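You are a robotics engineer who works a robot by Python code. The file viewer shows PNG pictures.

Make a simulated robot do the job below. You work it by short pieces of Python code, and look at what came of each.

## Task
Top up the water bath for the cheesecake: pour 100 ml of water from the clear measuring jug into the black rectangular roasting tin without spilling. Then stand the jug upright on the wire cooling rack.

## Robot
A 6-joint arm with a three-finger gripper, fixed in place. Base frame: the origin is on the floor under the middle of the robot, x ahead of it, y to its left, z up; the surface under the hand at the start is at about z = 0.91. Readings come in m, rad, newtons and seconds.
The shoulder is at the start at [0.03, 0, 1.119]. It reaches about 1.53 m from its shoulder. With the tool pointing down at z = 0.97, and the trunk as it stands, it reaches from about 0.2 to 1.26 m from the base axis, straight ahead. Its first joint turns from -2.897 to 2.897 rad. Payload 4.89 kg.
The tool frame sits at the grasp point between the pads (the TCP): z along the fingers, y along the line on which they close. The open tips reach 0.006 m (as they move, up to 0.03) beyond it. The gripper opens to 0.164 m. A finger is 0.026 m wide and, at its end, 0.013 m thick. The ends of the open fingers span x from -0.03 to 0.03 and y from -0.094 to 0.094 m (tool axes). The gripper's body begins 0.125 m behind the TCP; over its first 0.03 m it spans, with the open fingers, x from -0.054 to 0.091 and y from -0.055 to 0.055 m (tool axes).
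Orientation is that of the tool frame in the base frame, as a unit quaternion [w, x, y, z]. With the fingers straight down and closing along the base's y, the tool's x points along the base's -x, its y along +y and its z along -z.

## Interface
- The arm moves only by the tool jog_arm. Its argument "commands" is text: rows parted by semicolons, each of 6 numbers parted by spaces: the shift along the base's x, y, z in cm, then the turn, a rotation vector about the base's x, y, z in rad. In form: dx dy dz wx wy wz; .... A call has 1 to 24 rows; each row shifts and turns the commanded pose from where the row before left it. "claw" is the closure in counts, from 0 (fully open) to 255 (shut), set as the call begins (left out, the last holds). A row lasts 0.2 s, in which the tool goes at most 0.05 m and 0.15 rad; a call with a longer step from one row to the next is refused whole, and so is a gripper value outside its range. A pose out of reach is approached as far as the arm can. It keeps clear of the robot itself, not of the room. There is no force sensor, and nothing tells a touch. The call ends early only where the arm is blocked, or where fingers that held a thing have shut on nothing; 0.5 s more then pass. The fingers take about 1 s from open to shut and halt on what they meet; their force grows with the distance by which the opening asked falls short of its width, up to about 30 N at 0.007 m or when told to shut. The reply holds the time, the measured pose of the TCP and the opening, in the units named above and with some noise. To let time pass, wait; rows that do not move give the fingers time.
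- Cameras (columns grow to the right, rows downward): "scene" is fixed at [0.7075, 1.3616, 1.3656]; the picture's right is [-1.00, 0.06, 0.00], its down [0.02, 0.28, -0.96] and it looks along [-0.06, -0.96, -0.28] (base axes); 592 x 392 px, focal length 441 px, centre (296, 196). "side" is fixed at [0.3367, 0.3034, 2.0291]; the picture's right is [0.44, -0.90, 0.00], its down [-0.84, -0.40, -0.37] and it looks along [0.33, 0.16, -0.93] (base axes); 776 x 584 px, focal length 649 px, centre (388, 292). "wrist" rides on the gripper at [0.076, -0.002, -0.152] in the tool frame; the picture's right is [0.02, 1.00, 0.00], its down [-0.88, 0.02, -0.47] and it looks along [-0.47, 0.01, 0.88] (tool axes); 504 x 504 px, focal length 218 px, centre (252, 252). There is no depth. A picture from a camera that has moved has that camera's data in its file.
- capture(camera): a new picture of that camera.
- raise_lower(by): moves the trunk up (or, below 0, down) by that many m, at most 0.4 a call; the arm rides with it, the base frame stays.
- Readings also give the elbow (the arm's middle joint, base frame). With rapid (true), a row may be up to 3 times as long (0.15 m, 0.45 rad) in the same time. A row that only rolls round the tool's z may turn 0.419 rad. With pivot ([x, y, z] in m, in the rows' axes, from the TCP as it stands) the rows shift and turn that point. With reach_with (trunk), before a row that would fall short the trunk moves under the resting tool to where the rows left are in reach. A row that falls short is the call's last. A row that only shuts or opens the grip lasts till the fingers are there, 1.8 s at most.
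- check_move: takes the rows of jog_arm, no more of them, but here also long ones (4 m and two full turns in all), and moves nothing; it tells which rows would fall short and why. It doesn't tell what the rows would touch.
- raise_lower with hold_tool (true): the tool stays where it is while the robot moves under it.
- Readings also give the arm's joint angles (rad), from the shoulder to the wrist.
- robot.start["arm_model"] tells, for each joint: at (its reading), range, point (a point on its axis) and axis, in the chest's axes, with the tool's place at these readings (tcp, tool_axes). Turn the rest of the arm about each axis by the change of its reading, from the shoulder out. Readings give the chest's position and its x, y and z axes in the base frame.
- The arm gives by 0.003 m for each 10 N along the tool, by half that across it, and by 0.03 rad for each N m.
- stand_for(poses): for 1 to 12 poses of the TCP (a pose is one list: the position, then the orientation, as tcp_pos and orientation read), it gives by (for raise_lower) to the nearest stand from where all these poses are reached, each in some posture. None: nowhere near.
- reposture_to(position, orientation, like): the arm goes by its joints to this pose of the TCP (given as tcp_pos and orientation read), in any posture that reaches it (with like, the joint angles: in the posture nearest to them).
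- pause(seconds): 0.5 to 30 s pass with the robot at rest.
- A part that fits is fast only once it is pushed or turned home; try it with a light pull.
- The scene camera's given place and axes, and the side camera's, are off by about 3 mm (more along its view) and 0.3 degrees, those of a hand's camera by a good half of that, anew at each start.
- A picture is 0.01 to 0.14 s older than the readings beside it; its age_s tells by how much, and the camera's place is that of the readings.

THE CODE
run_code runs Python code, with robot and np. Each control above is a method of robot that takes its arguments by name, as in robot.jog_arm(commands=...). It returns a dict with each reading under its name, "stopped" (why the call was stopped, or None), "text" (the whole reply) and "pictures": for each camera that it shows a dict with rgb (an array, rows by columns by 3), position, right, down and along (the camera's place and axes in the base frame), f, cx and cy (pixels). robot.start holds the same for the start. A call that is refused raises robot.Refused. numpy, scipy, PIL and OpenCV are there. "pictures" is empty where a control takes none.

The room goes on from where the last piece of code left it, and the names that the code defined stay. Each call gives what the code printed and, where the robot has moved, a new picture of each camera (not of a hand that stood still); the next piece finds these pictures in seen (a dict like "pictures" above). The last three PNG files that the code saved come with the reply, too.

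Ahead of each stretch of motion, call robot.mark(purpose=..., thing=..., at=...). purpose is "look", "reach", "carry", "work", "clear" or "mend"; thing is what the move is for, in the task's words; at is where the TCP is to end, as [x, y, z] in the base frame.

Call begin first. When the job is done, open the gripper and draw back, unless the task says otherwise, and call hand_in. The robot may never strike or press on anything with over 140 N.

Request:
begin()

```text
The code runs in /workdir/runs/start0.
t: 0.0
tcp_pos: [0.5753, 0.0922, 1.2362]
orientation: [0.0, 0.0, 1.0, 0.0]
width: 0.1635
joint angles: [-0.166, -0.11, 0.0, 1.895, 0.0, 1.571, 0.166]
elbow: [-0.0321, -0.0108, 1.7089]
trunk travel left (down, up): [-0.166, 0.224]
chest position: [0.0003, 0.0008, 1.1182]
chest axes: [[1.0, 0.0, 0.0], [0.0, 1.0, 0.0], [0.0, 0.0, 1.0]]
at 0 s; pictures: scene, wrist, side
```

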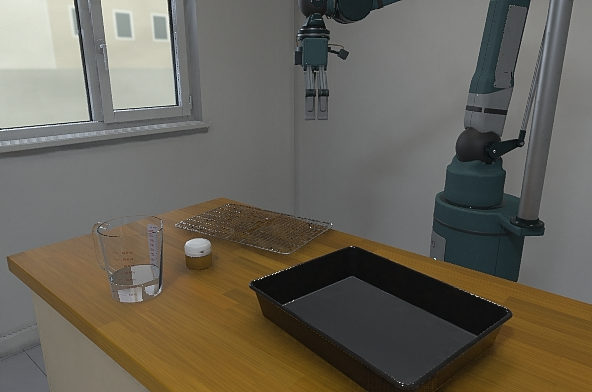

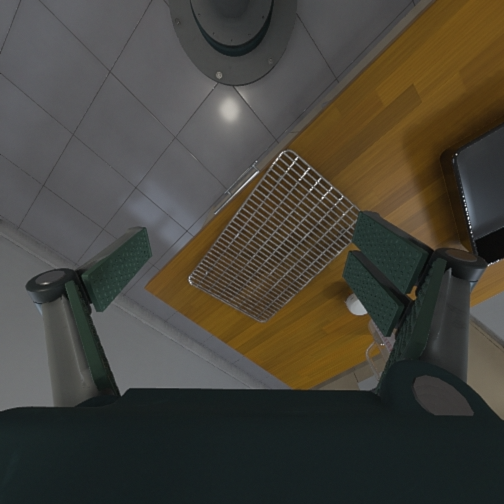

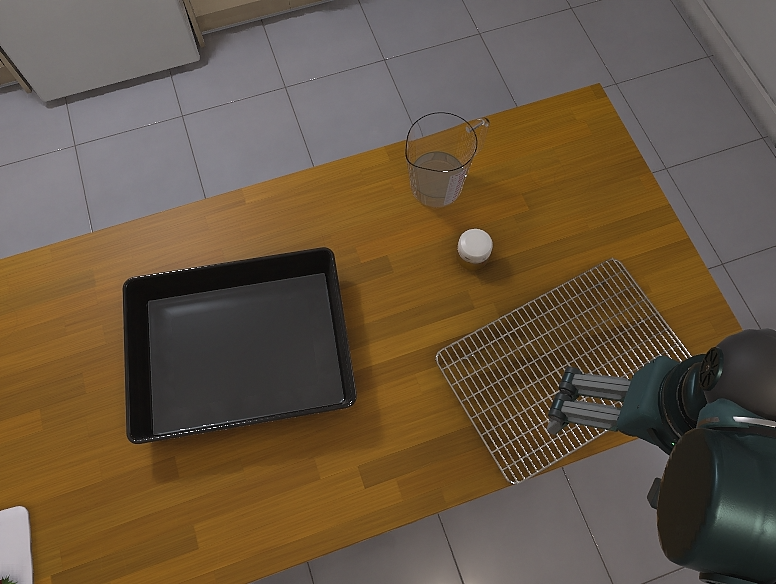

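```python
import numpy as np, cv2
from PIL import Image
S=robot.start
print({k:v for k,v in S.items() if k not in('pictures',)})
P=S['pictures']
for k,p in P.items():
    print(k,{a:b for a,b in p.items() if a!='rgb'})
def crop(p,x0,y0,x1,y1,s,name):
    rgb=p['rgb'] if isinstance(p,dict) else p
    im=np.asarray(rgb)[y0:y1,x0:x1]
    im=cv2.resize(np.clip(im,0,255).astype(np.uint8),None,fx=s,fy=s,interpolation=cv2.INTER_CUBIC)
    Image.fromarray(im).save(name)
crop(P['scene'],80,200,180,315,9,'a.png')
crop(P['side'],390,100,505,220,8,'b.png')
```

```text
{'stopped': None, 'text': 't: 0.0\ntcp_pos: [0.5753, 0.0922, 1.2362]\norientation: [0.0, 0.0, 1.0, 0.0]\nwidth: 0.1635\njoint angles: [-0.166, -0.11, 0.0, 1.895, 0.0, 1.571, 0.166]\nelbow: [-0.0321, -0.0108, 1.7089]\ntrunk travel left (down, up): [-0.166, 0.224]\nchest position: [0.0003, 0.0008, 1.1182]\nchest axes: [[1.0, 0.0, 0.0], [0.0, 1.0, 0.0], [0.0, 0.0, 1.0]]', 't': 0.0, 'tcp_pos': [0.5753, 0.0922, 1.2362], 'orientation': [0.0, 0.0, 1.0, 0.0], 'width': 0.1635, 'joint angles': [-0.166, -0.11, 0.0, 1.895, 0.0, 1.571, 0.166], 'elbow': [-0.0321, -0.0108, 1.7089], 'trunk travel left (down, up)': [-0.166, 0.224], 'chest position': [0.0003, 0.0008, 1.1182], 'chest axes': [[1.0, 0.0, 0.0], [0.0, 1.0, 0.0], [0.0, 0.0, 1.0]], 'arm_model': {'at': [-0.1665, -0.1103, 0.0, 1.8956, 0.0, 1.5708, 0.1665], 'range': [[-2.86234, 2.86234], [-0.90757, 1.46608], [0.0, 0.0], [0.48869, 2.9147], [-2.86234, 2.86234], [-2.00713, 2.00713], [-3.00197, 3.00197]], 'point': [[0.03, 0.0, -0.178], [0.03, 0.0, 0.0], [0.0107, -0.0032, 0.1768], [-0.0343, -0.0108, 0.5892], [0.4771, 0.0751, 0.4146], [0.5757, 0.0917, 0.4146], [0.5757, 0.0917, 0.3496]], 'axis': [[0.0, 0.0, -1.0], [0.0, 0.0, 0.0], [0.0, 0.0, 0.0], [0.0, 0.0, 0.0], [0.9862, 0.1658, 0.0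], [-0.1658, 0.9862, 0.0], [0.0, 0.0, -1.0]], 'slides': [False, False, False, False, False, False, False], 'tcp': [0.5757, 0.0917, 0.1176], 'tool_axes': [[-1.0, 0.0, 0.0], [0.0, 1.0, 0.0], [0.0, 0.0, -1.0]]}}
scene {'position': array([0.7075, 1.3616, 1.3656]), 'right': array([-0.9982,  0.0594,  0.    ]), 'down': array([ 0.0167,  0.2801, -0.9598]), 'along': array([-0.057 , -0.9581, -0.2806]), 'f': 441.4, 'cx': 296.0, 'cy': 196.0, 'age_s': 0.06}
wrist {'position': array([0.4987, 0.0891, 1.3889]), 'right': array([-2.190e-02,  9.998e-01, -2.000e-04]), 'down': array([0.8809, 0.0195, 0.473 ]), 'along': array([ 0.4728,  0.0102, -0.8811]), 'f': 218.5, 'cx': 252.0, 'cy': 252.0, 'age_s': 0.046}
side {'position': array([0.3367, 0.3034, 2.0291]), 'right': array([ 0.4356, -0.9001,  0.    ]), 'down': array([-0.836 , -0.4046, -0.3708]), 'along': array([ 0.3337,  0.1615, -0.9287]), 'f': 649.4, 'cx': 388.0, 'cy': 292.0, 'age_s': 0.112}
at 0 s; pictures: a.png, b.png
```

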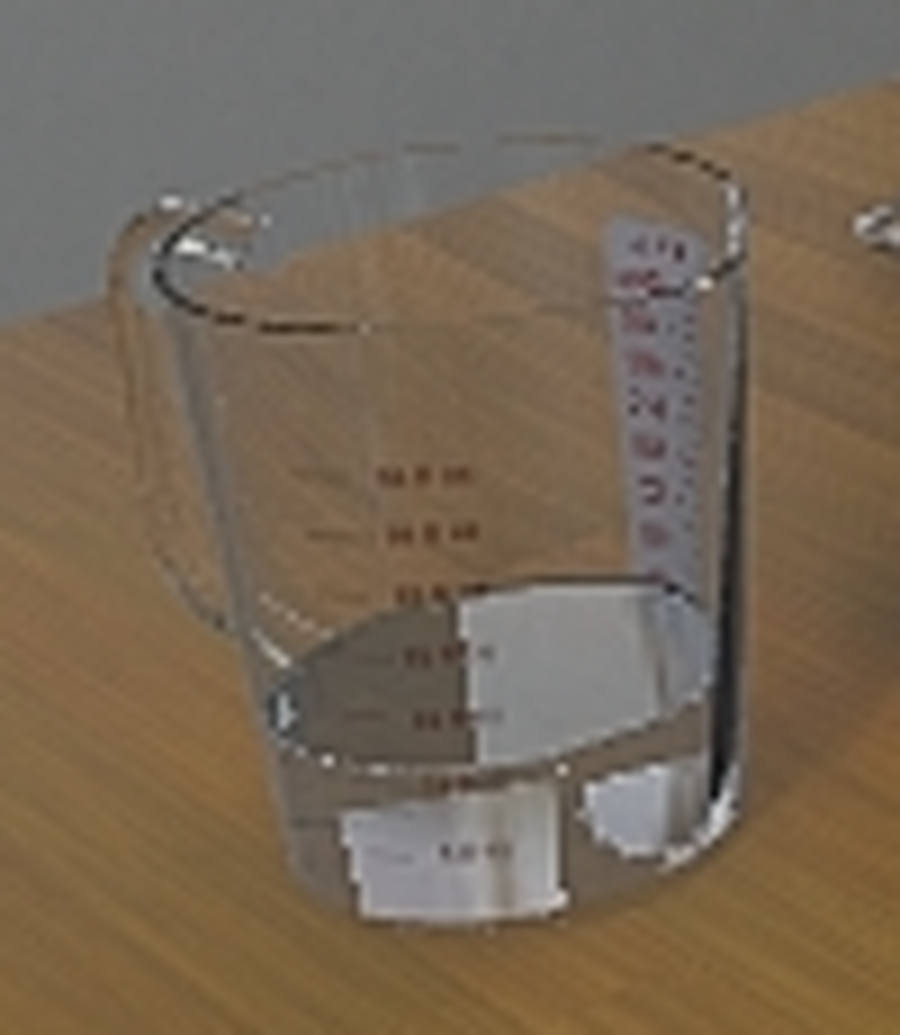

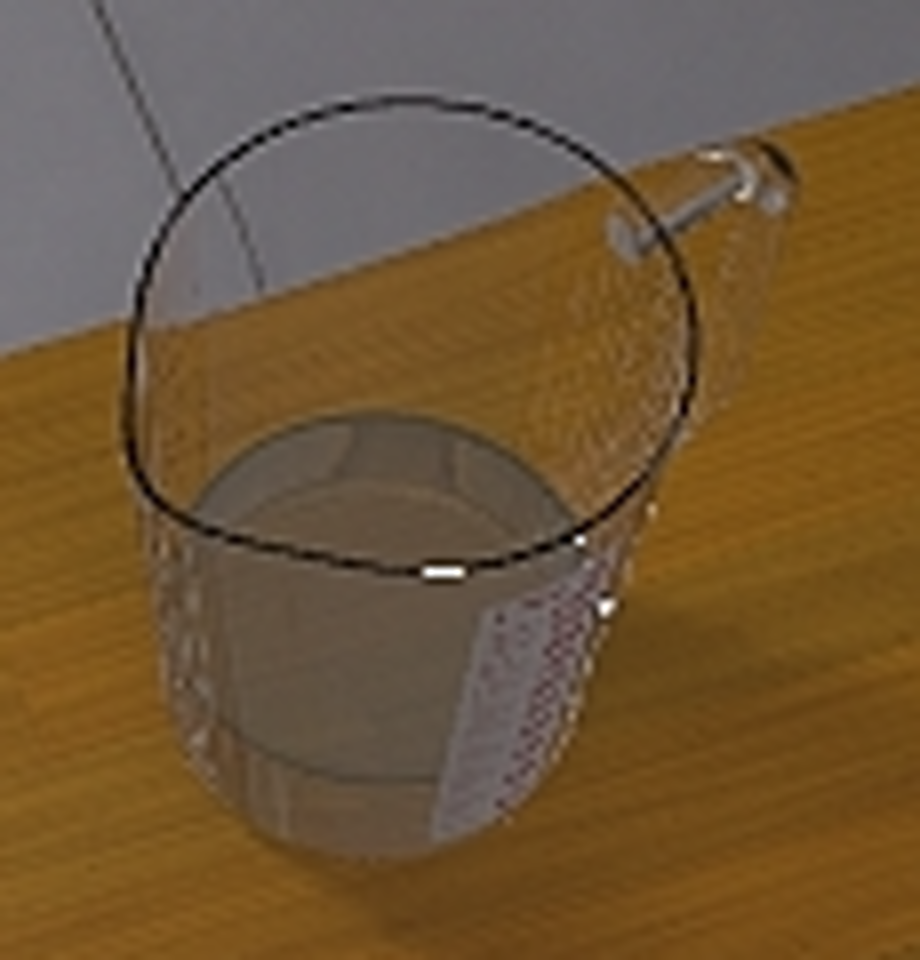

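```python
def avg(cam,n=16):
    acc=None
    for i in range(n):
        r=robot.capture(camera=cam); p=r['pictures'][cam]
        a=np.asarray(p['rgb']).astype(np.float64)
        acc=a if acc is None else acc+a
    q=dict(p); q['rgb']=acc/n
    return q,r
sc0,r=avg('scene'); sd0,r=avg('side'); wr0,r=avg('wrist',8)
print(r['text'])
crop(sc0,80,200,180,315,9,'a.png')
crop(sd0,390,100,505,220,8,'b.png')
crop(wr0,330,270,430,400,7,'c.png')
```

```text
taken
at 0 s; pictures: a.png, b.png, c.png
```

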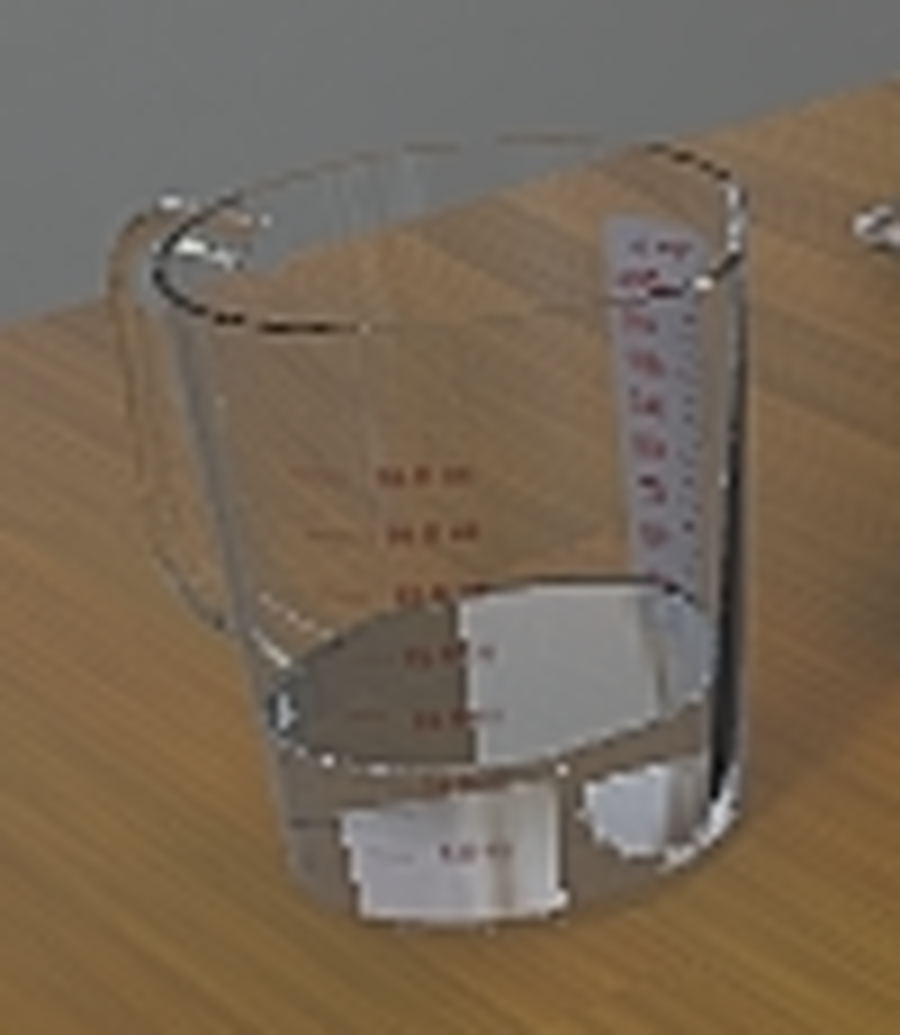

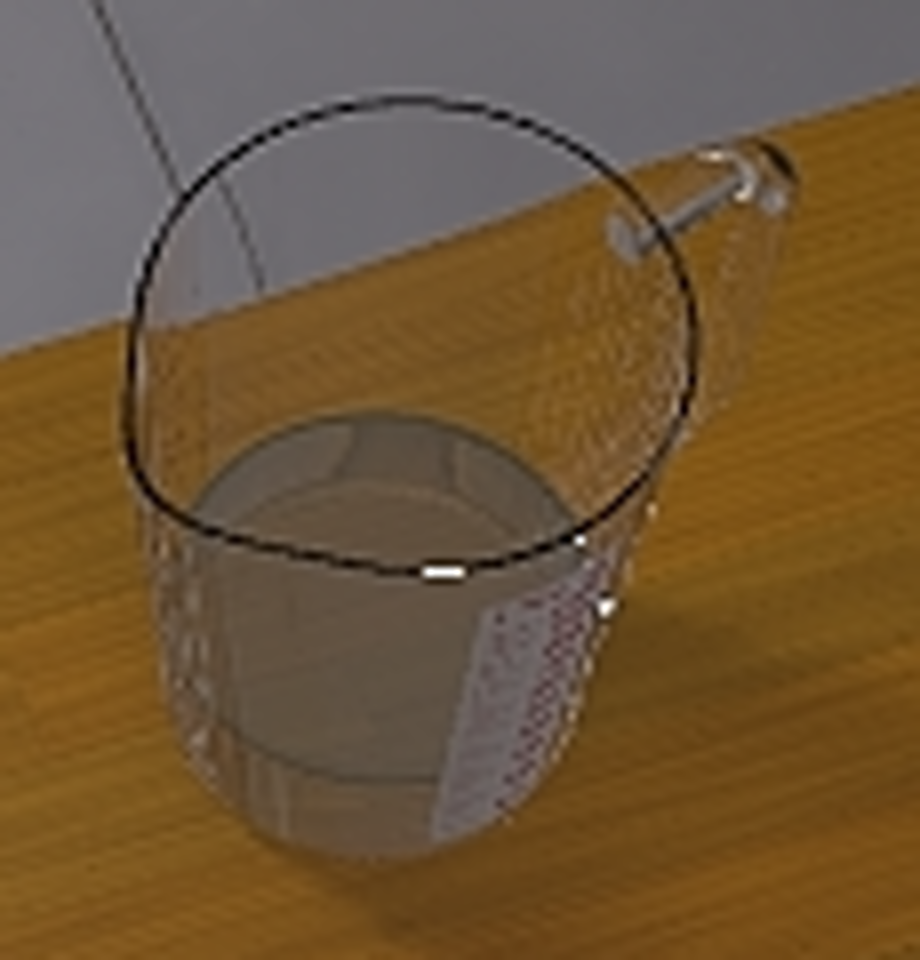

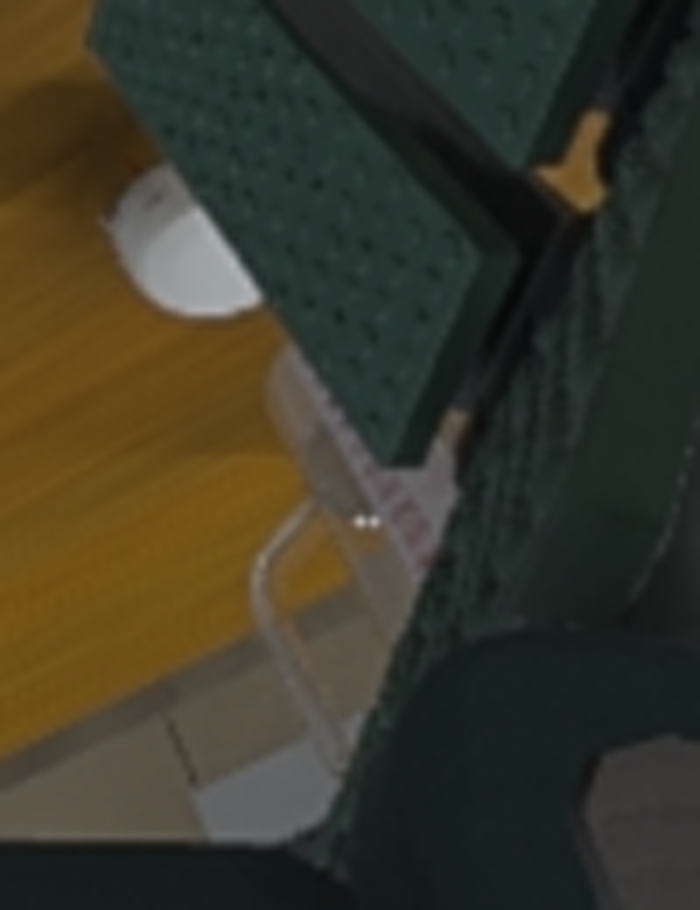

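```python
crop(sc0,0,180,300,392,4,'a.png')
crop(sc0,240,230,530,392,4,'b.png')
crop(sd0,110,230,370,460,4,'c.png')
```

```text
at 0 s; pictures: a.png, b.png, c.png
```

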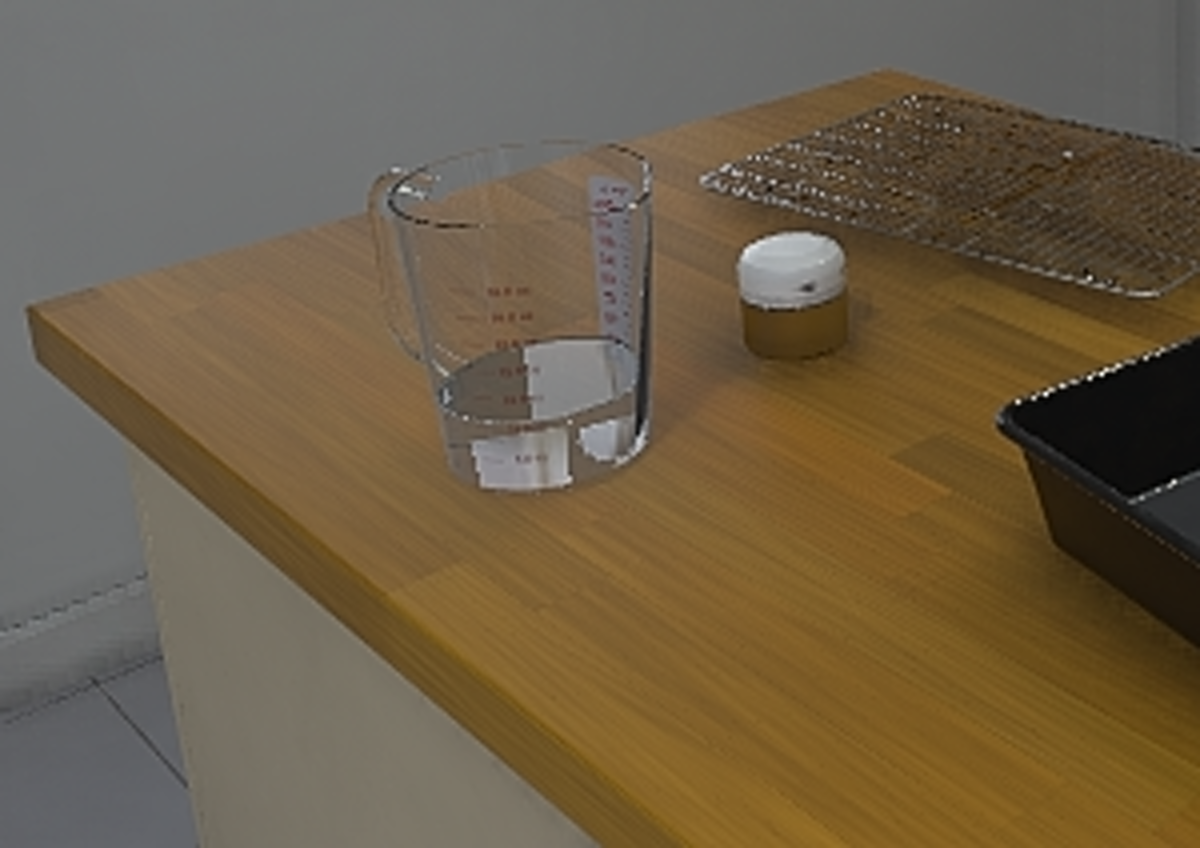

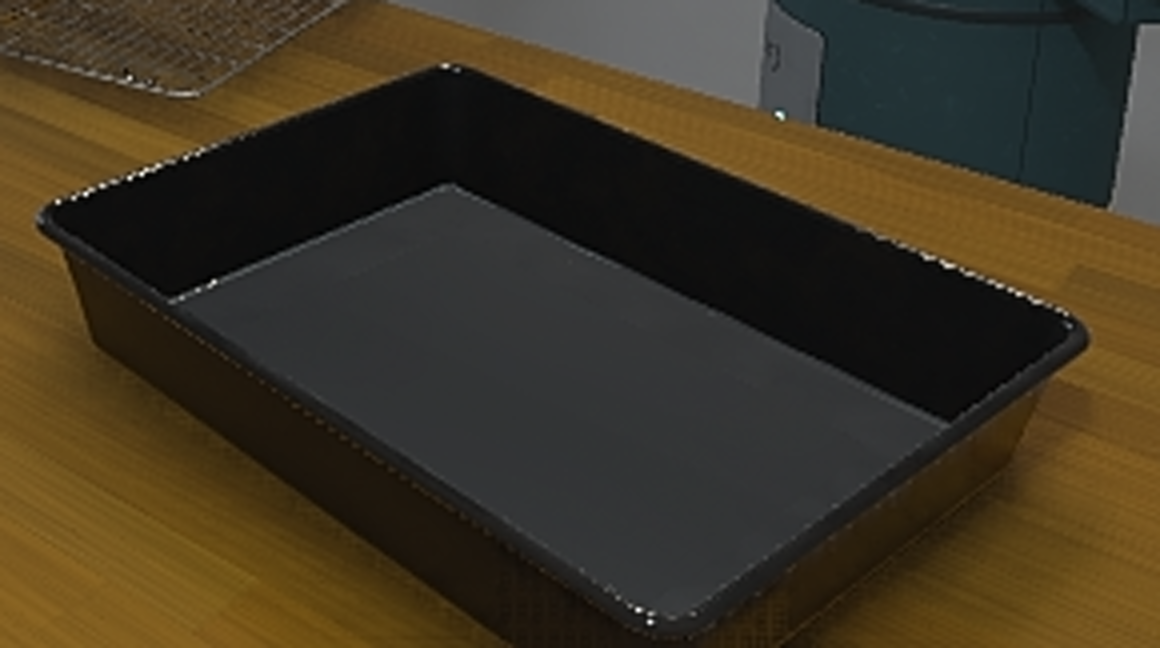

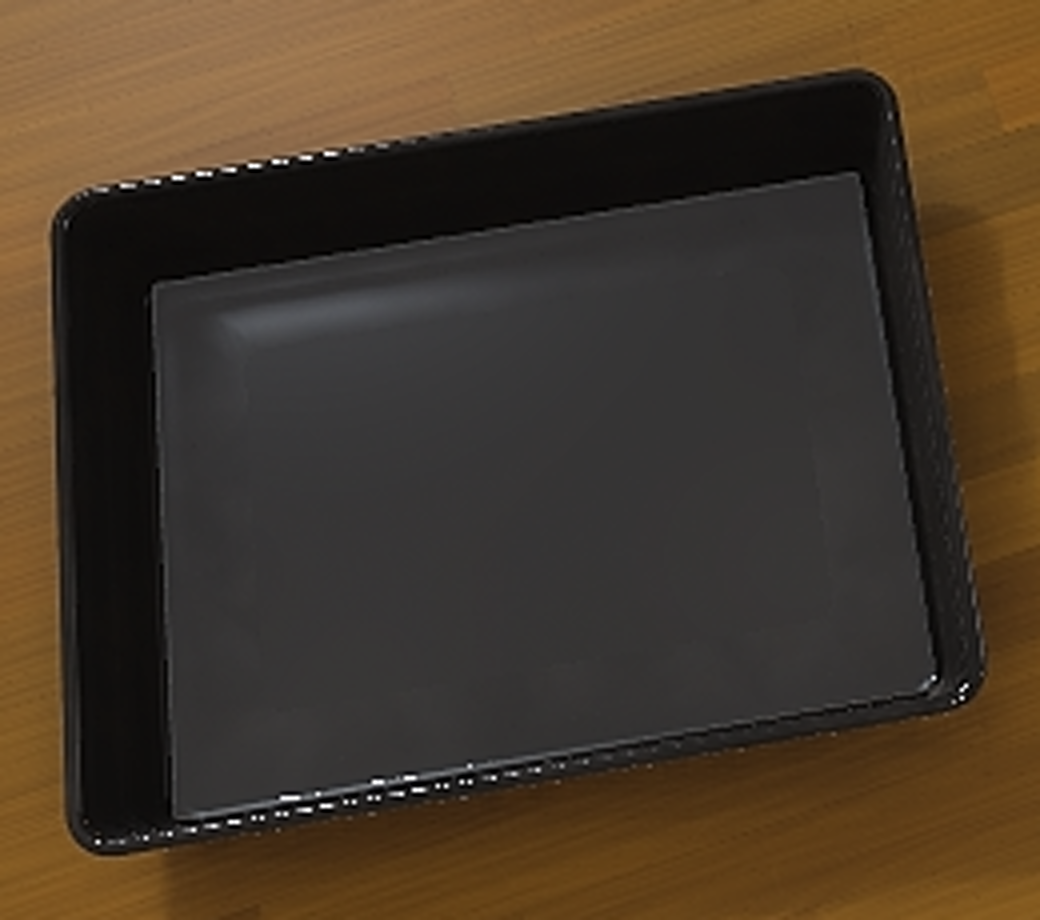

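```python
crop(sd0,420,220,720,500,4,'a.png')
crop(wr0,0,0,504,504,2.5,'b.png')
crop(sc0,270,0,400,135,7,'c.png')
```

```text
at 0 s; pictures: a.png, b.png, c.png
```

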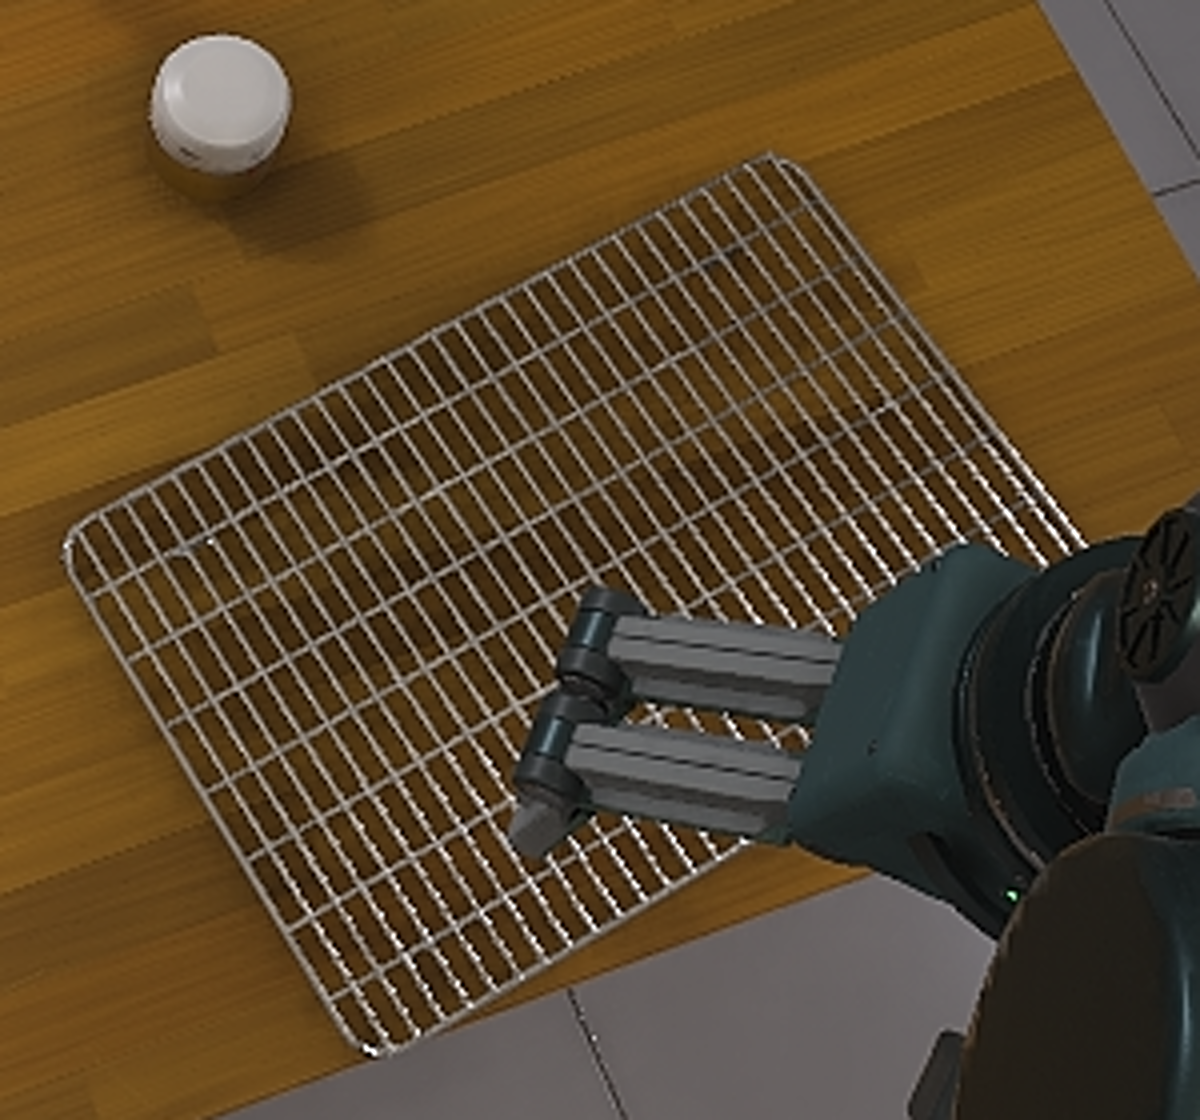

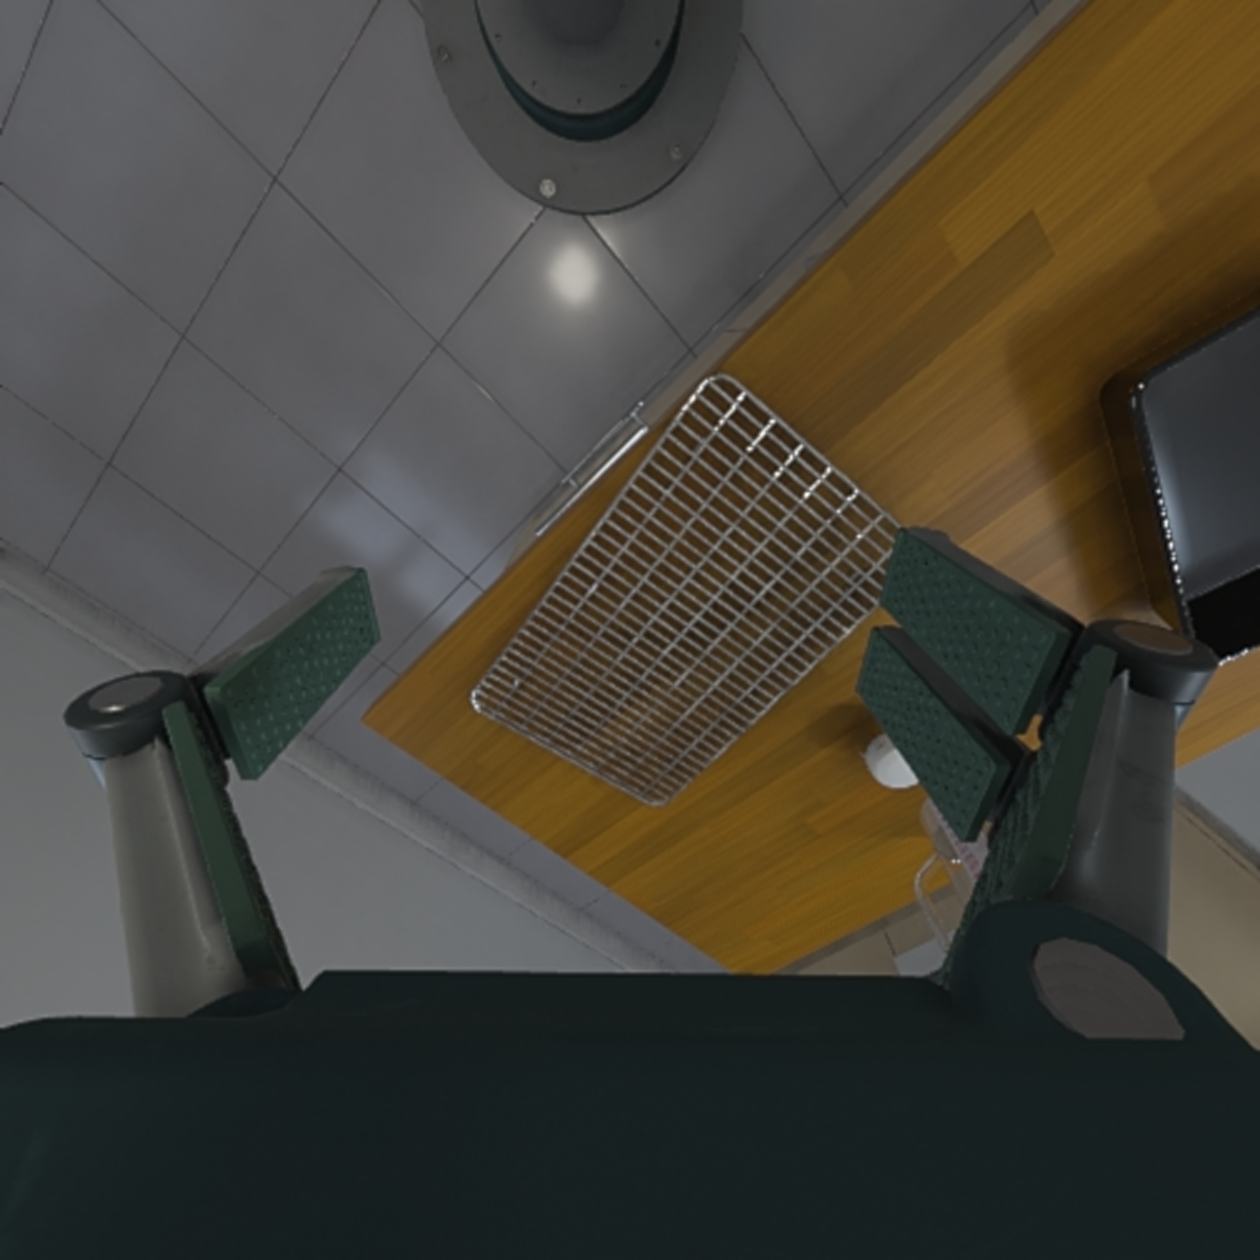

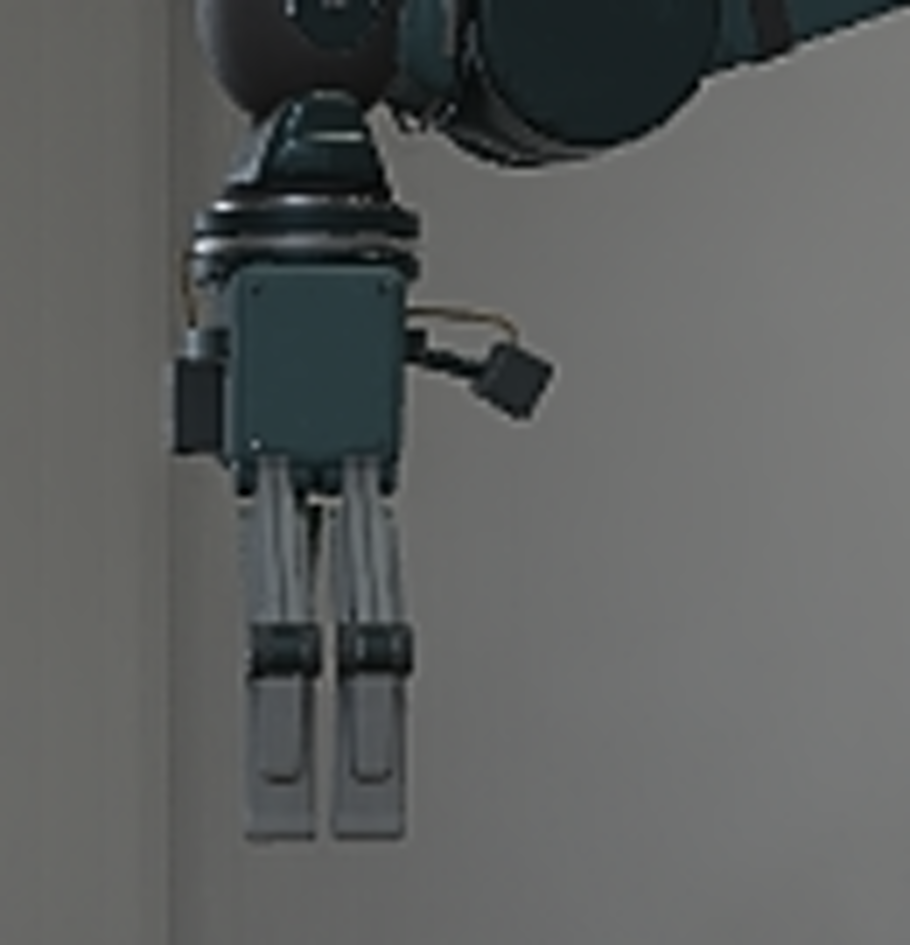

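```python
from scipy.spatial.transform import Rotation as Rot
from scipy.optimize import least_squares, brentq
np.set_printoptions(precision=4,suppress=True,linewidth=150)
def ray(c,u,v):
    d=np.asarray(c['along'])+np.asarray(c['right'])*(u-c['cx'])/c['f']+np.asarray(c['down'])*(v-c['cy'])/c['f']
    return np.asarray(c['position']),d/np.linalg.norm(d)
def onz(c,u,v,z):
    o,d=ray(c,u,v); return o+d*(z-o[2])/d[2]
def proj(c,X):
    X=np.asarray(X,float)-np.asarray(c['position'])
    w=X@np.asarray(c['along'])
    return np.stack([c['cx']+c['f']*(X@np.asarray(c['right']))/w,c['cy']+c['f']*(X@np.asarray(c['down']))/w],-1)
def tri(*obs):
    A=np.zeros((3,3));b=np.zeros(3)
    for c,u,v in obs:
        o,d=ray(c,u,v);M=np.eye(3)-np.outer(d,d);A+=M;b+=M@o
    X=np.linalg.solve(A,b)
    return X,[np.round(proj(c,X)-[u,v],1).tolist() for c,u,v in obs]
print('table far corner',tri((sc0,26/4,180+307/4),(sd0,600,83)))
print('table near corner',tri((sc0,888/4,180+67/4),(wr0,361/2.5,720/2.5)))
print('water corner',tri((sc0,240+449/4,230+184/4),(sd0,110+938/4,230+688/4)))
print('tin c1',tri((sc0,240+452/4,230+66/4),(sd0,110+975/4,230+697/4),(wr0,1137/2.5,388/2.5)))
print('tin c2',tri((sc0,240+42/4,230+215/4),(sd0,110+880/4,230+82/4)))
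print('tin c3',tri((sc0,240+662/4,230+628/4),(sd0,110+66/4,230+202/4)))
print('tin c4',tri((sc0,240+1083/4,230+335/4),(sd0,110+82/4,230+843/4)))
print('rack c1',tri((sc0,704/4,180+181/4),(sd0,420+785/4,220+158/4),(wr0,657/2.5,804/2.5)))
print('rack c2',tri((sc0,1147/4,180+294/4),(sd0,420+66/4,220+541/4)))
print('rack c3',tri((sc0,332,224.5),(sd0,420+372/4,220+1053/4),(wr0,718/2.5,375/2.5)))
print('rack c4',tri((sc0,922/4,180+95/4),(wr0,473/2.5,700/2.5)))
print('jar top',tri((sc0,792/4,180+250/4),(sd0,420+223/4,220+88/4)))
print('handle top attach',tri((sc0,80+250/9,200+242/9),(sd0,390+625/8,100+235/8)))
print('handle top corner',tri((sc0,80+150/9,200+225/9),(sd0,390+765/8,100+170/8)))
print('water centre',tri((sc0,80+495/9,200+675/9),(sd0,390+385/8,100+596/8)))
print('rim centre',tri((sc0,80+450/9,200+232/9),(sd0,390+415/8,100+338/8)))
```

```text
table far corner (array([1.3704, 0.3007, 0.908 ]), [[0.5, 0.3], [0.2, -0.7]])
table near corner (array([ 0.8822, -0.2008,  0.9066]), [[1.0, 0.8], [-0.4, 1.7]])
water corner (array([0.5241, 0.4743, 0.9162]), [[2.1, 0.4], [1.8, -2.0]])
tin c1 (array([0.52  , 0.447 , 0.9736]), [[1.8, 1.3], [4.1, -2.4], [3.0, -1.5]])
tin c2 (array([0.745 , 0.6147, 0.9768]), [[1.6, 0.6], [0.9, -1.5]])
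tin c3 (array([0.5381, 0.9066, 0.9792]), [[3.7, 0.7], [2.1, -1.7]])
tin c4 (array([0.3105, 0.7424, 0.9764]), [[4.1, 0.1], [3.6, -2.2]])
rack c1 (array([0.9822, 0.1351, 0.9213]), [[0.7, 0.8], [2.6, 0.1], [1.3, 0.5]])
rack c2 (array([0.6667, 0.3655, 0.9263]), [[1.7, 0.5], [1.4, -2.0]])
rack c3 (array([0.5245, 0.1599, 0.9231]), [[2.2, 0.7], [3.4, -1.8], [1.1, 0.7]])
rack c4 (array([ 0.8406, -0.0686,  0.9211]), [[0.9, 0.6], [-0.2, 1.3]])
jar top (array([0.8774, 0.387 , 0.9694]), [[1.0, 0.4], [0.6, -1.2]])
handle top attach (array([1.0421, 0.4824, 1.0466]), [[1.4, 0.8], [0.5, -1.8]])
handle top corner (array([1.0734, 0.461 , 1.044 ]), [[1.1, 0.6], [0.4, -1.4]])
water centre (array([0.9891, 0.5106, 0.9502]), [[1.2, 0.6], [0.5, -1.3]])
rim centre (array([0.9877, 0.5113, 1.0586]), [[1.3, 0.7], [0.5, -1.6]])
at 0 s; pictures: none, as the robot has not moved
```

```python
def adj(c,p):
    q=dict(c); Rm=Rot.from_rotvec(p[3:6]).as_matrix()
    A=np.stack([c['right'],c['down'],c['along']],1); U,_,Vt=np.linalg.svd(A); A=Rm@U@Vt
    q['position']=np.asarray(c['position'])+p[:3]; q['right'],q['down'],q['along']=A[:,0],A[:,1],A[:,2]
    return q
obs={
'tf':[(0,26/4,180+307/4),(1,600,83)],
'tn':[(0,888/4,180+67/4),(2,361/2.5,720/2.5)],
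'w':[(0,240+449/4,230+184/4),(1,110+936/4,230+686/4)],
't1':[(0,240+452/4,230+68/4),(1,110+968/4,230+692/4),(2,1137/2.5,388/2.5)],
't2':[(0,240+48/4,230+217/4),(1,110+878/4,230+86/4)],
't3':[(0,240+662/4,230+628/4),(1,110+68/4,230+204/4)],
't4':[(0,240+1079/4,230+336/4),(1,110+84/4,230+840/4)],
'r1':[(0,704/4,180+181/4),(1,420+785/4,220+160/4),(2,657/2.5,804/2.5)],
'r2':[(0,1147/4,180+294/4),(1,420+67/4,220+541/4)],
'r3':[(0,332,224.5),(1,420+372/4,220+1052/4),(2,718/2.5,376/2.5)],
'r4':[(0,922/4,180+95/4),(2,473/2.5,700/2.5)],
'jar':[(0,792/4,180+250/4),(1,420+223/4,220+88/4)]}
names=list(obs); cams=[sc0,sd0,wr0]
X0=np.array([tri(*[(cams[i],u,v) for i,u,v in obs[n]])[0] for n in names])
def res(p):
    cs=[adj(cams[i],p[6*i:6*i+6]) for i in range(3)]
    X=dict(zip(names,p[18:].reshape(-1,3))); r=[]
    for n in names:
        for i,u,v in obs[n]: r+=list((proj(cs[i],X[n])-[u,v])/0.6)
    for i,s in enumerate([1,1,0.6]):
        r+=list(p[6*i:6*i+3]/(0.003*s))+list(p[6*i+3:6*i+6]/(0.004*s))
    for g in (['tf','tn'],['t1','t2','t3','t4'],['r1','r2','r3','r4']):
        z=np.array([X[n][2] for n in g]); r+=list((z-z.mean())/0.0005)
    r.append((X['tf'][2]-0.91)/0.003)
    r+=list((proj(cs[0],[0.5755,0.092+0.088,1.236-0.006])-[270+326/7,838/7])/0.7)
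    return np.array(r)
o=least_squares(res,np.r_[np.zeros(18),X0.ravel()])
print(o.cost,o.x[:18].reshape(3,6)); XP=dict(zip(names,o.x[18:].reshape(-1,3)))
for n in names: print(n,XP[n])
camadj=o.x[:18].reshape(3,6).copy()
sc,sd,wr=[adj(cams[i],camadj[i]) for i in range(3)]
def enh(p,x0,y0,x1,y1,s,name,g=3):
    im=np.asarray(p['rgb'],float); 
    m=cv2.medianBlur(im.astype(np.uint8),9).astype(float)
    crop(m*1.1+(im-m)*g,x0,y0,x1,y1,s,name)
enh(sc0,80,200,180,315,9,'a.png'); enh(sd0,390,100,505,220,8,'b.png')
```

```text
11.771629662365363 [[ 0.0004  0.0018  0.0012  0.0014 -0.0014 -0.0056]
 [ 0.0029 -0.0021 -0.0044 -0.0042 -0.0011 -0.001 ]
 [-0.0015  0.0001  0.0023  0.0004  0.      0.0027]]
tf [1.3702 0.293  0.9077]
tn [ 0.8771 -0.1982  0.9078]
w [0.5237 0.4695 0.913 ]
t1 [0.519  0.4468 0.9722]
t2 [0.7429 0.6074 0.9722]
t3 [0.5378 0.9    0.9722]
t4 [0.3112 0.7387 0.9719]
r1 [0.9797 0.1327 0.9231]
r2 [0.6661 0.3586 0.9231]
r3 [0.5229 0.158  0.9231]
r4 [ 0.8358 -0.0664  0.923 ]
jar [0.8771 0.3798 0.9675]
at 0 s; pictures: a.png, b.png
```

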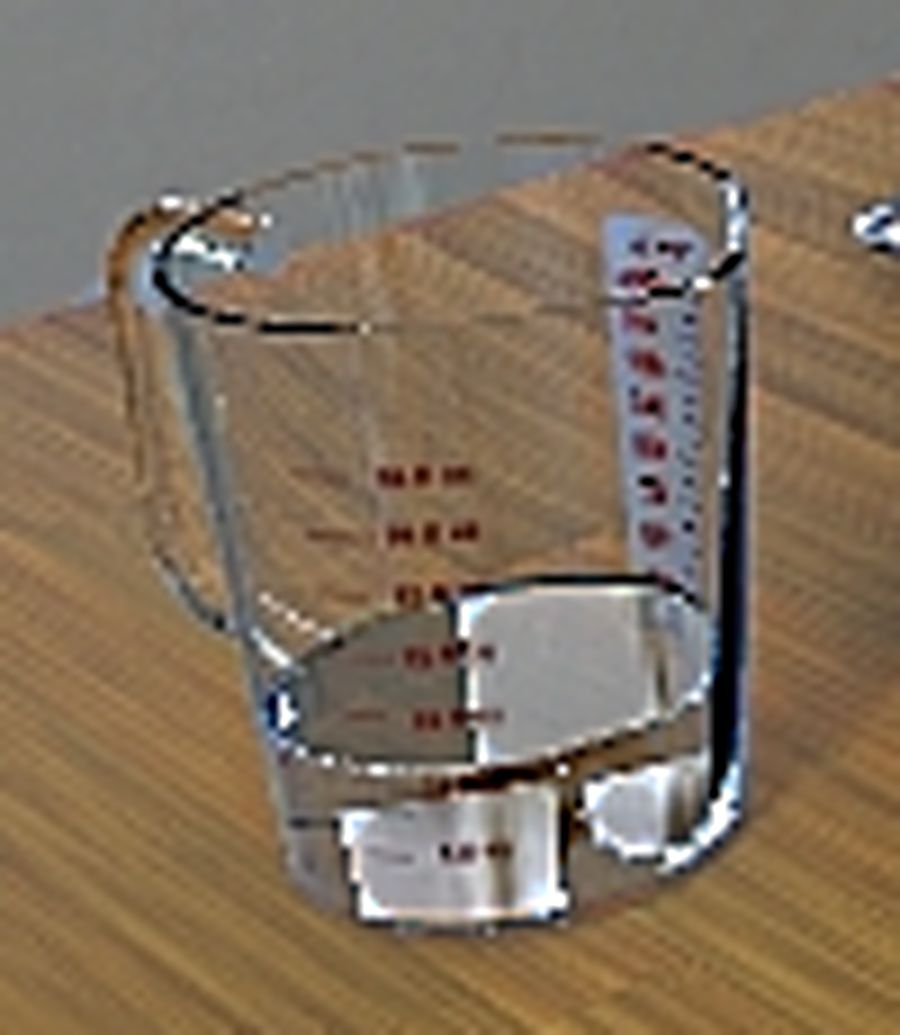

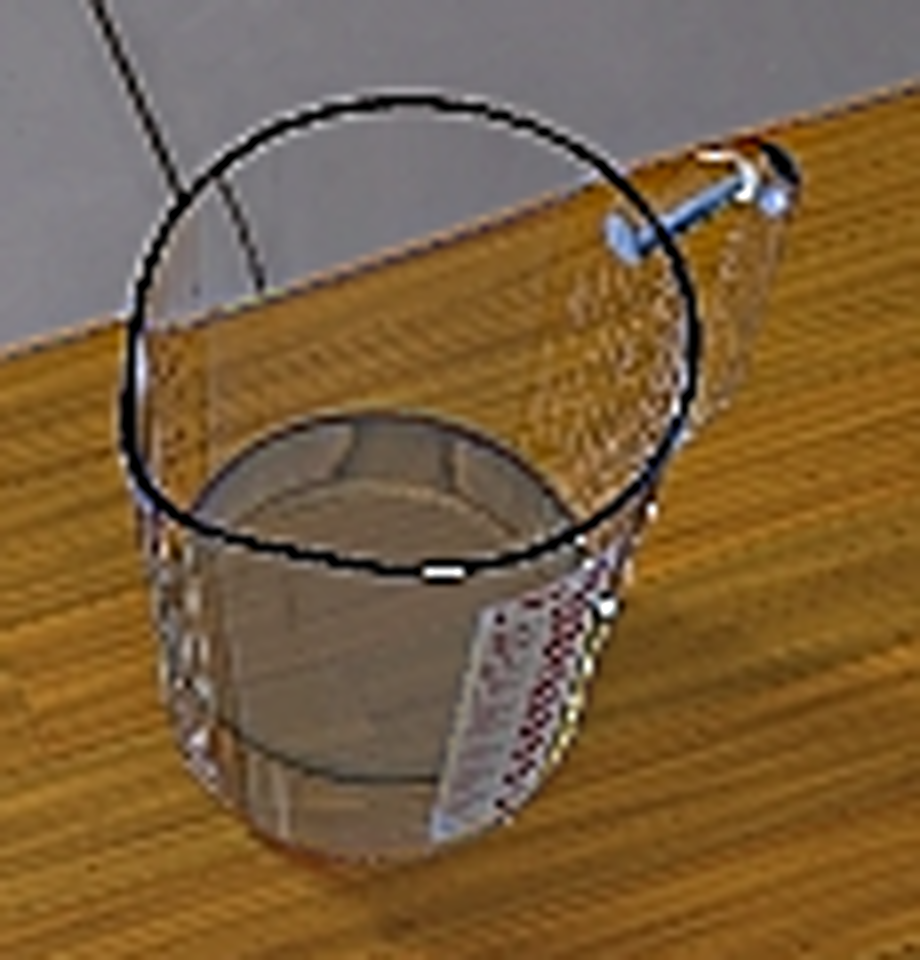

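```python
A_=lambda L:np.array(L,float)/9+[80,200]
B_=lambda L:np.array(L,float)/8+[390,100]
rimA=A_([(158,272),(180,302),(230,321),(300,328),(200,218),(300,175),(360,158),(430,148),(550,138),(660,150),(715,175)])
rimB=B_([(400,100),(300,120),(215,172),(160,240),(500,113),(580,153),(660,230),(695,330),(680,425),(620,508),(540,555),(445,572)])
watA=A_([(272,712),(290,745),(328,761),(380,770),(470,768),(600,742),(680,705),(714,655),(690,602),(640,583),(570,580),(480,595),(400,615),(320,655)])
watB=B_([(375,411),(290,428),(225,470),(195,505),(460,428),(530,470),(570,520),(240,745),(300,770),(370,780),(430,776)])
botA=A_([(290,875),(330,910),(400,925),(490,925),(600,905),(680,870),(735,820)])
botB=B_([(370,860),(290,845),(230,805),(190,755),(450,845),(510,815),(560,750)])
def circ(cx,cy,z,r,n=720):
    t=np.linspace(0,2*np.pi,n,endpoint=False); return np.stack([cx+r*np.cos(t),cy+r*np.sin(t),z+0*t],1)
def dcurve(c,C,pts):
    uv=proj(c,C); a=uv; b=np.roll(uv,-1,0); out=[]
    for p in pts:
        i=np.argmin((((a+b)/2-p)**2).sum(1)); t=b[i]-a[i]; t/=np.linalg.norm(t); d=p-a[i]
        out.append(t[0]*d[1]-t[1]*d[0])
    return np.array(out)
for n,a,b,z in(('rim',rimA,rimB,1.058),('wat',watA,watB,0.95),('bot',botA,botB,0.91)):
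    o=least_squares(lambda p:np.r_[dcurve(sc,circ(*p),a),dcurve(sd,circ(*p),b)],[0.988,0.505,z,0.055])
    print(n,o.x,np.round(o.fun,1))
    if n=='rim': rim=o.x
sp=B_([(135,320),(128,400),(131,450),(145,490),(180,520),(240,542),(320,560)])
for u,v in sp:
    X=onz(sd,u,v,rim[2])-rim[:3]; print(np.degrees(np.arctan2(X[1],X[0])),np.hypot(X[0],X[1]))
for nm,a,b in(('attach',(250,242),(625,235)),('corner',(150,225),(765,170))):
    X=tri((sc,*A_(a)),(sd,*B_(b))); d=X[0]-rim[:3]; print(nm,X,np.degrees(np.arctan2(d[1],d[0])),np.hypot(d[0],d[1]))
# handle outline in its plane
az=np.radians(-30); hn=np.array([-np.sin(az),np.cos(az),0]); hd=np.array([np.cos(az),np.sin(az),0])
def onplane(c,u,v,p0,n):
    o,d=ray(c,u,v); return o+d*((p0-o)@n)/(d@n)
for u,v in A_([(250,242),(180,222),(140,245),(132,300),(150,420),(170,530),(215,595),(290,640)]):
    X=onplane(sc,u,v,rim[:3],hn); print('sc',(X-rim[:3])@hd,X[2])
for u,v in np.array([(312,510),(275,555),(262,600),(290,680),(335,770)])/7+[330,270]:
    X=onplane(wr,u,v,rim[:3],hn); print('wr',(X-rim[:3])@hd,X[2])
```

```text
rim [0.9874 0.5032 1.0579 0.0616] [ 0.1  0.2  0.1 -0.2  0.   0.1  0.3  0.1  0.3  0.1 -0.6  0.2  0.  -0.2 -0.   0.2 -0.3 -0.2 -0.2 -0.1  0.2  0.3 -0. ]
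wat [0.988  0.5039 0.949  0.0506] [-0.3 -0.1 -0.3 -0.4 -0.7 -0.5 -0.4 -1.6 -0.4  0.  -0.2 -0.9 -0.8 -1.   0.6  0.3 -0.  -0.   0.5  0.5  0.4  1.5  0.8  0.2  0.2]
bot [0.9883 0.5032 0.9107 0.0506] [ 0.2  0.1 -0.2 -0.2  0.1  0.2  0.1  0.2  0.3 -0.1 -0.3 -0.2  0.  -0.2]
112.94775898303469 0.06250735330512723
131.24022493117218 0.06660576215125703
141.47403268294755 0.07066157591523275
149.709981052584 0.07319833023915251
158.10462315885235 0.07197955145988441
169.06083632679923 0.0673711294738749
-175.71089872595746 0.0628735044375291
attach (array([1.0424, 0.4748, 1.045 ]), [[0.7, 0.4], [0.3, -0.9]]) -27.328727347980898 0.06187261238294312
corner (array([1.0735, 0.4534, 1.0425]), [[0.4, 0.2], [0.2, -0.5]]) -30.027479179810605 0.09950113003239407
sc 0.06739776581697474 1.0440517971626557
sc 0.09021226016181537 1.045337264042402
sc 0.10510183883265822 1.0371368841916977
sc 0.11056110761964691 1.0222375610657881
sc 0.11008909326476306 0.991357634648149
sc 0.10839884331322136 0.962811888812488
sc 0.09556611429050324 0.9482091184342798
sc 0.07137669878134831 0.9414191599002812
wr 0.06162090084684285 0.9404016600618383
wr 0.08687196948453363 0.9460982639771084
wr 0.10230088416223407 0.9583135962580791
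wr 0.10785231615656307 0.9919164910406485
wr 0.10833775772050416 1.0292625703120044
at 0 s; pictures: none, as the robot has not moved
```

```python
rad=np.radians; deg=np.degrees
UP=np.array([0,0,1.])
def hv(a): return np.array([np.cos(rad(a)),np.sin(rad(a)),0])
def toolR(az,p):
    z=hv(az)*np.cos(rad(p))-UP*np.sin(rad(p)); x=hv(az)*np.sin(rad(p))+UP*np.cos(rad(p))
    return Rot.from_matrix(np.stack([x,np.cross(z,x),z],1))
def q2R(q): return Rot.from_quat([q[1],q[2],q[3],q[0]])
R0=q2R([0,0,1,0])
cmd=[np.array([0.5755,0.092,1.236]),R0]
def prof(n,ramp=0.3):
    t=(np.arange(n)+.5)/n; v=np.minimum(1,np.minimum(t,1-t)/ramp); v=np.sin(v*np.pi/2)**2 if ramp>=0.4 else v
    return np.cumsum(v)/v.sum()
def slerp(Ra,Rb,s): return Rot.from_rotvec((Rb*Ra.inv()).as_rotvec()*s)*Ra
def rows(poses,start=None):
    p,R=start or cmd; out=[]
    for q,Q in poses:
        out.append(np.r_[(q-p)*100,(Q*R.inv()).as_rotvec()]); p,R=q,Q
    return np.array(out)
def txt(rw): return '; '.join(' '.join('%.5f'%v for v in r) for r in rw)
log=[]
def go(poses,**kw):
    global cmd
    rw=rows(poses); assert np.linalg.norm(rw[:,:3],axis=1).max()<5 and np.linalg.norm(rw[:,3:],axis=1).max()<0.15
    r=robot.jog_arm(commands=txt(rw),**kw); cmd=[poses[-1][0].copy(),poses[-1][1]]
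    print('t',r['t'],'stopped',r['stopped'],'pos',r['tcp_pos'],'err',np.array(r['tcp_pos'])-cmd[0],'rot err deg',deg((q2R(r['orientation'])*cmd[1].inv()).as_rotvec()),'w',r['width'],'q',r['joint angles'])
    log.append(r); return r
def wristq(p,R):
    w=p-0.297*R.as_matrix()[:,2]; h=np.arctan2(w[1],w[0]-0.03)
    M=Rot.from_euler('z',-h)*R*R0.inv(); a,b,c=M.as_euler('XYZ')
    return np.array([-h,a,b+np.pi/2,-c]),w
JC=np.array([0.9877,0.5033,0.908]); SA=151.
Rg=toolR(53,25); pg=np.array([JC[0],JC[1],0.991]); zg=Rg.as_matrix()[:,2]
Rj0=Rot.from_euler('z',rad(SA))   # jug frame: x spout, z up, origin base centre
def jugR(saz,th): return Rot.from_euler('z',rad(saz))*Rot.from_euler('y',rad(th))
G=[Rj0.inv().apply(pg-JC),Rj0.inv()*Rg]
def tool_from_jug(o,Rj): return (o+Rj.apply(G[0]),Rj*G[1])
LIP=np.array([0.073,0,0.15]); TC=np.array([0.5277,0.6732,0.])
def pourpose(th,lip,saz=190):
    Rj=jugR(saz,th); return tool_from_jug(lip-Rj.apply(LIP),Rj)
L=TC+0.03*hv(190)
seq=[(pg-0.16*zg,Rg),(pg,Rg),(pg+0.11*UP,Rg),pourpose(0,L+UP*1.165),pourpose(40,L+UP*1.1),pourpose(70,L+UP*1.025),pourpose(82,L+UP*1.01),pourpose(40,L+UP*1.1),pourpose(0,L+UP*1.165),tool_from_jug(np.array([0.751,0.146,1.0]),jugR(160,0)),tool_from_jug(np.array([0.751,0.146,0.925]),jugR(160,0))]
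for p,R in seq: print(p,*wristq(p,R))
print(robot.check_move(commands=txt(rows(seq)))['text'])
```

```text
[0.9004 0.3875 1.0586] [-0.2389  0.9363  0.7937  2.0472] [0.7384 0.1725 1.1841]
[0.9877 0.5033 0.991 ] [-0.3476  0.8638  0.7084  2.1463] [0.8257 0.2883 1.1165]
[0.9877 0.5033 1.101 ] [-0.3476  0.8638  0.7084  2.1463] [0.8257 0.2883 1.2265]
[0.57   0.6807 1.098 ] [-0.643   1.0541  1.0265  1.8569] [0.5794 0.4117 1.2235]
[0.5956 0.6852 1.0956] [-0.6751  1.1925  0.7169  1.1462] [0.5342 0.4037 1.1677]
[0.5847 0.6833 1.0707] [-0.7003  1.524   0.5894  0.413 ] [0.5023 0.398  1.0784]
[0.5735 0.6813 1.073 ] [-0.7087  1.6903  0.5876  0.0863] [0.4922 0.3963 1.0533]
[0.5956 0.6852 1.0956] [-0.6751  1.1925  0.7169  1.1462] [0.5342 0.4037 1.1677]
[0.57   0.6807 1.098 ] [-0.643   1.0541  1.0265  1.8569] [0.5794 0.4117 1.2235]
[0.751 0.146 1.083] [0.153  1.1121 1.2676 1.7172] [ 0.6246 -0.0917  1.2085]
[0.751 0.146 1.008] [0.153  1.1121 1.2676 1.7172] [ 0.6246 -0.0917  1.1335]
every row is in reach
at 0 s; pictures: scene, wrist, side
```

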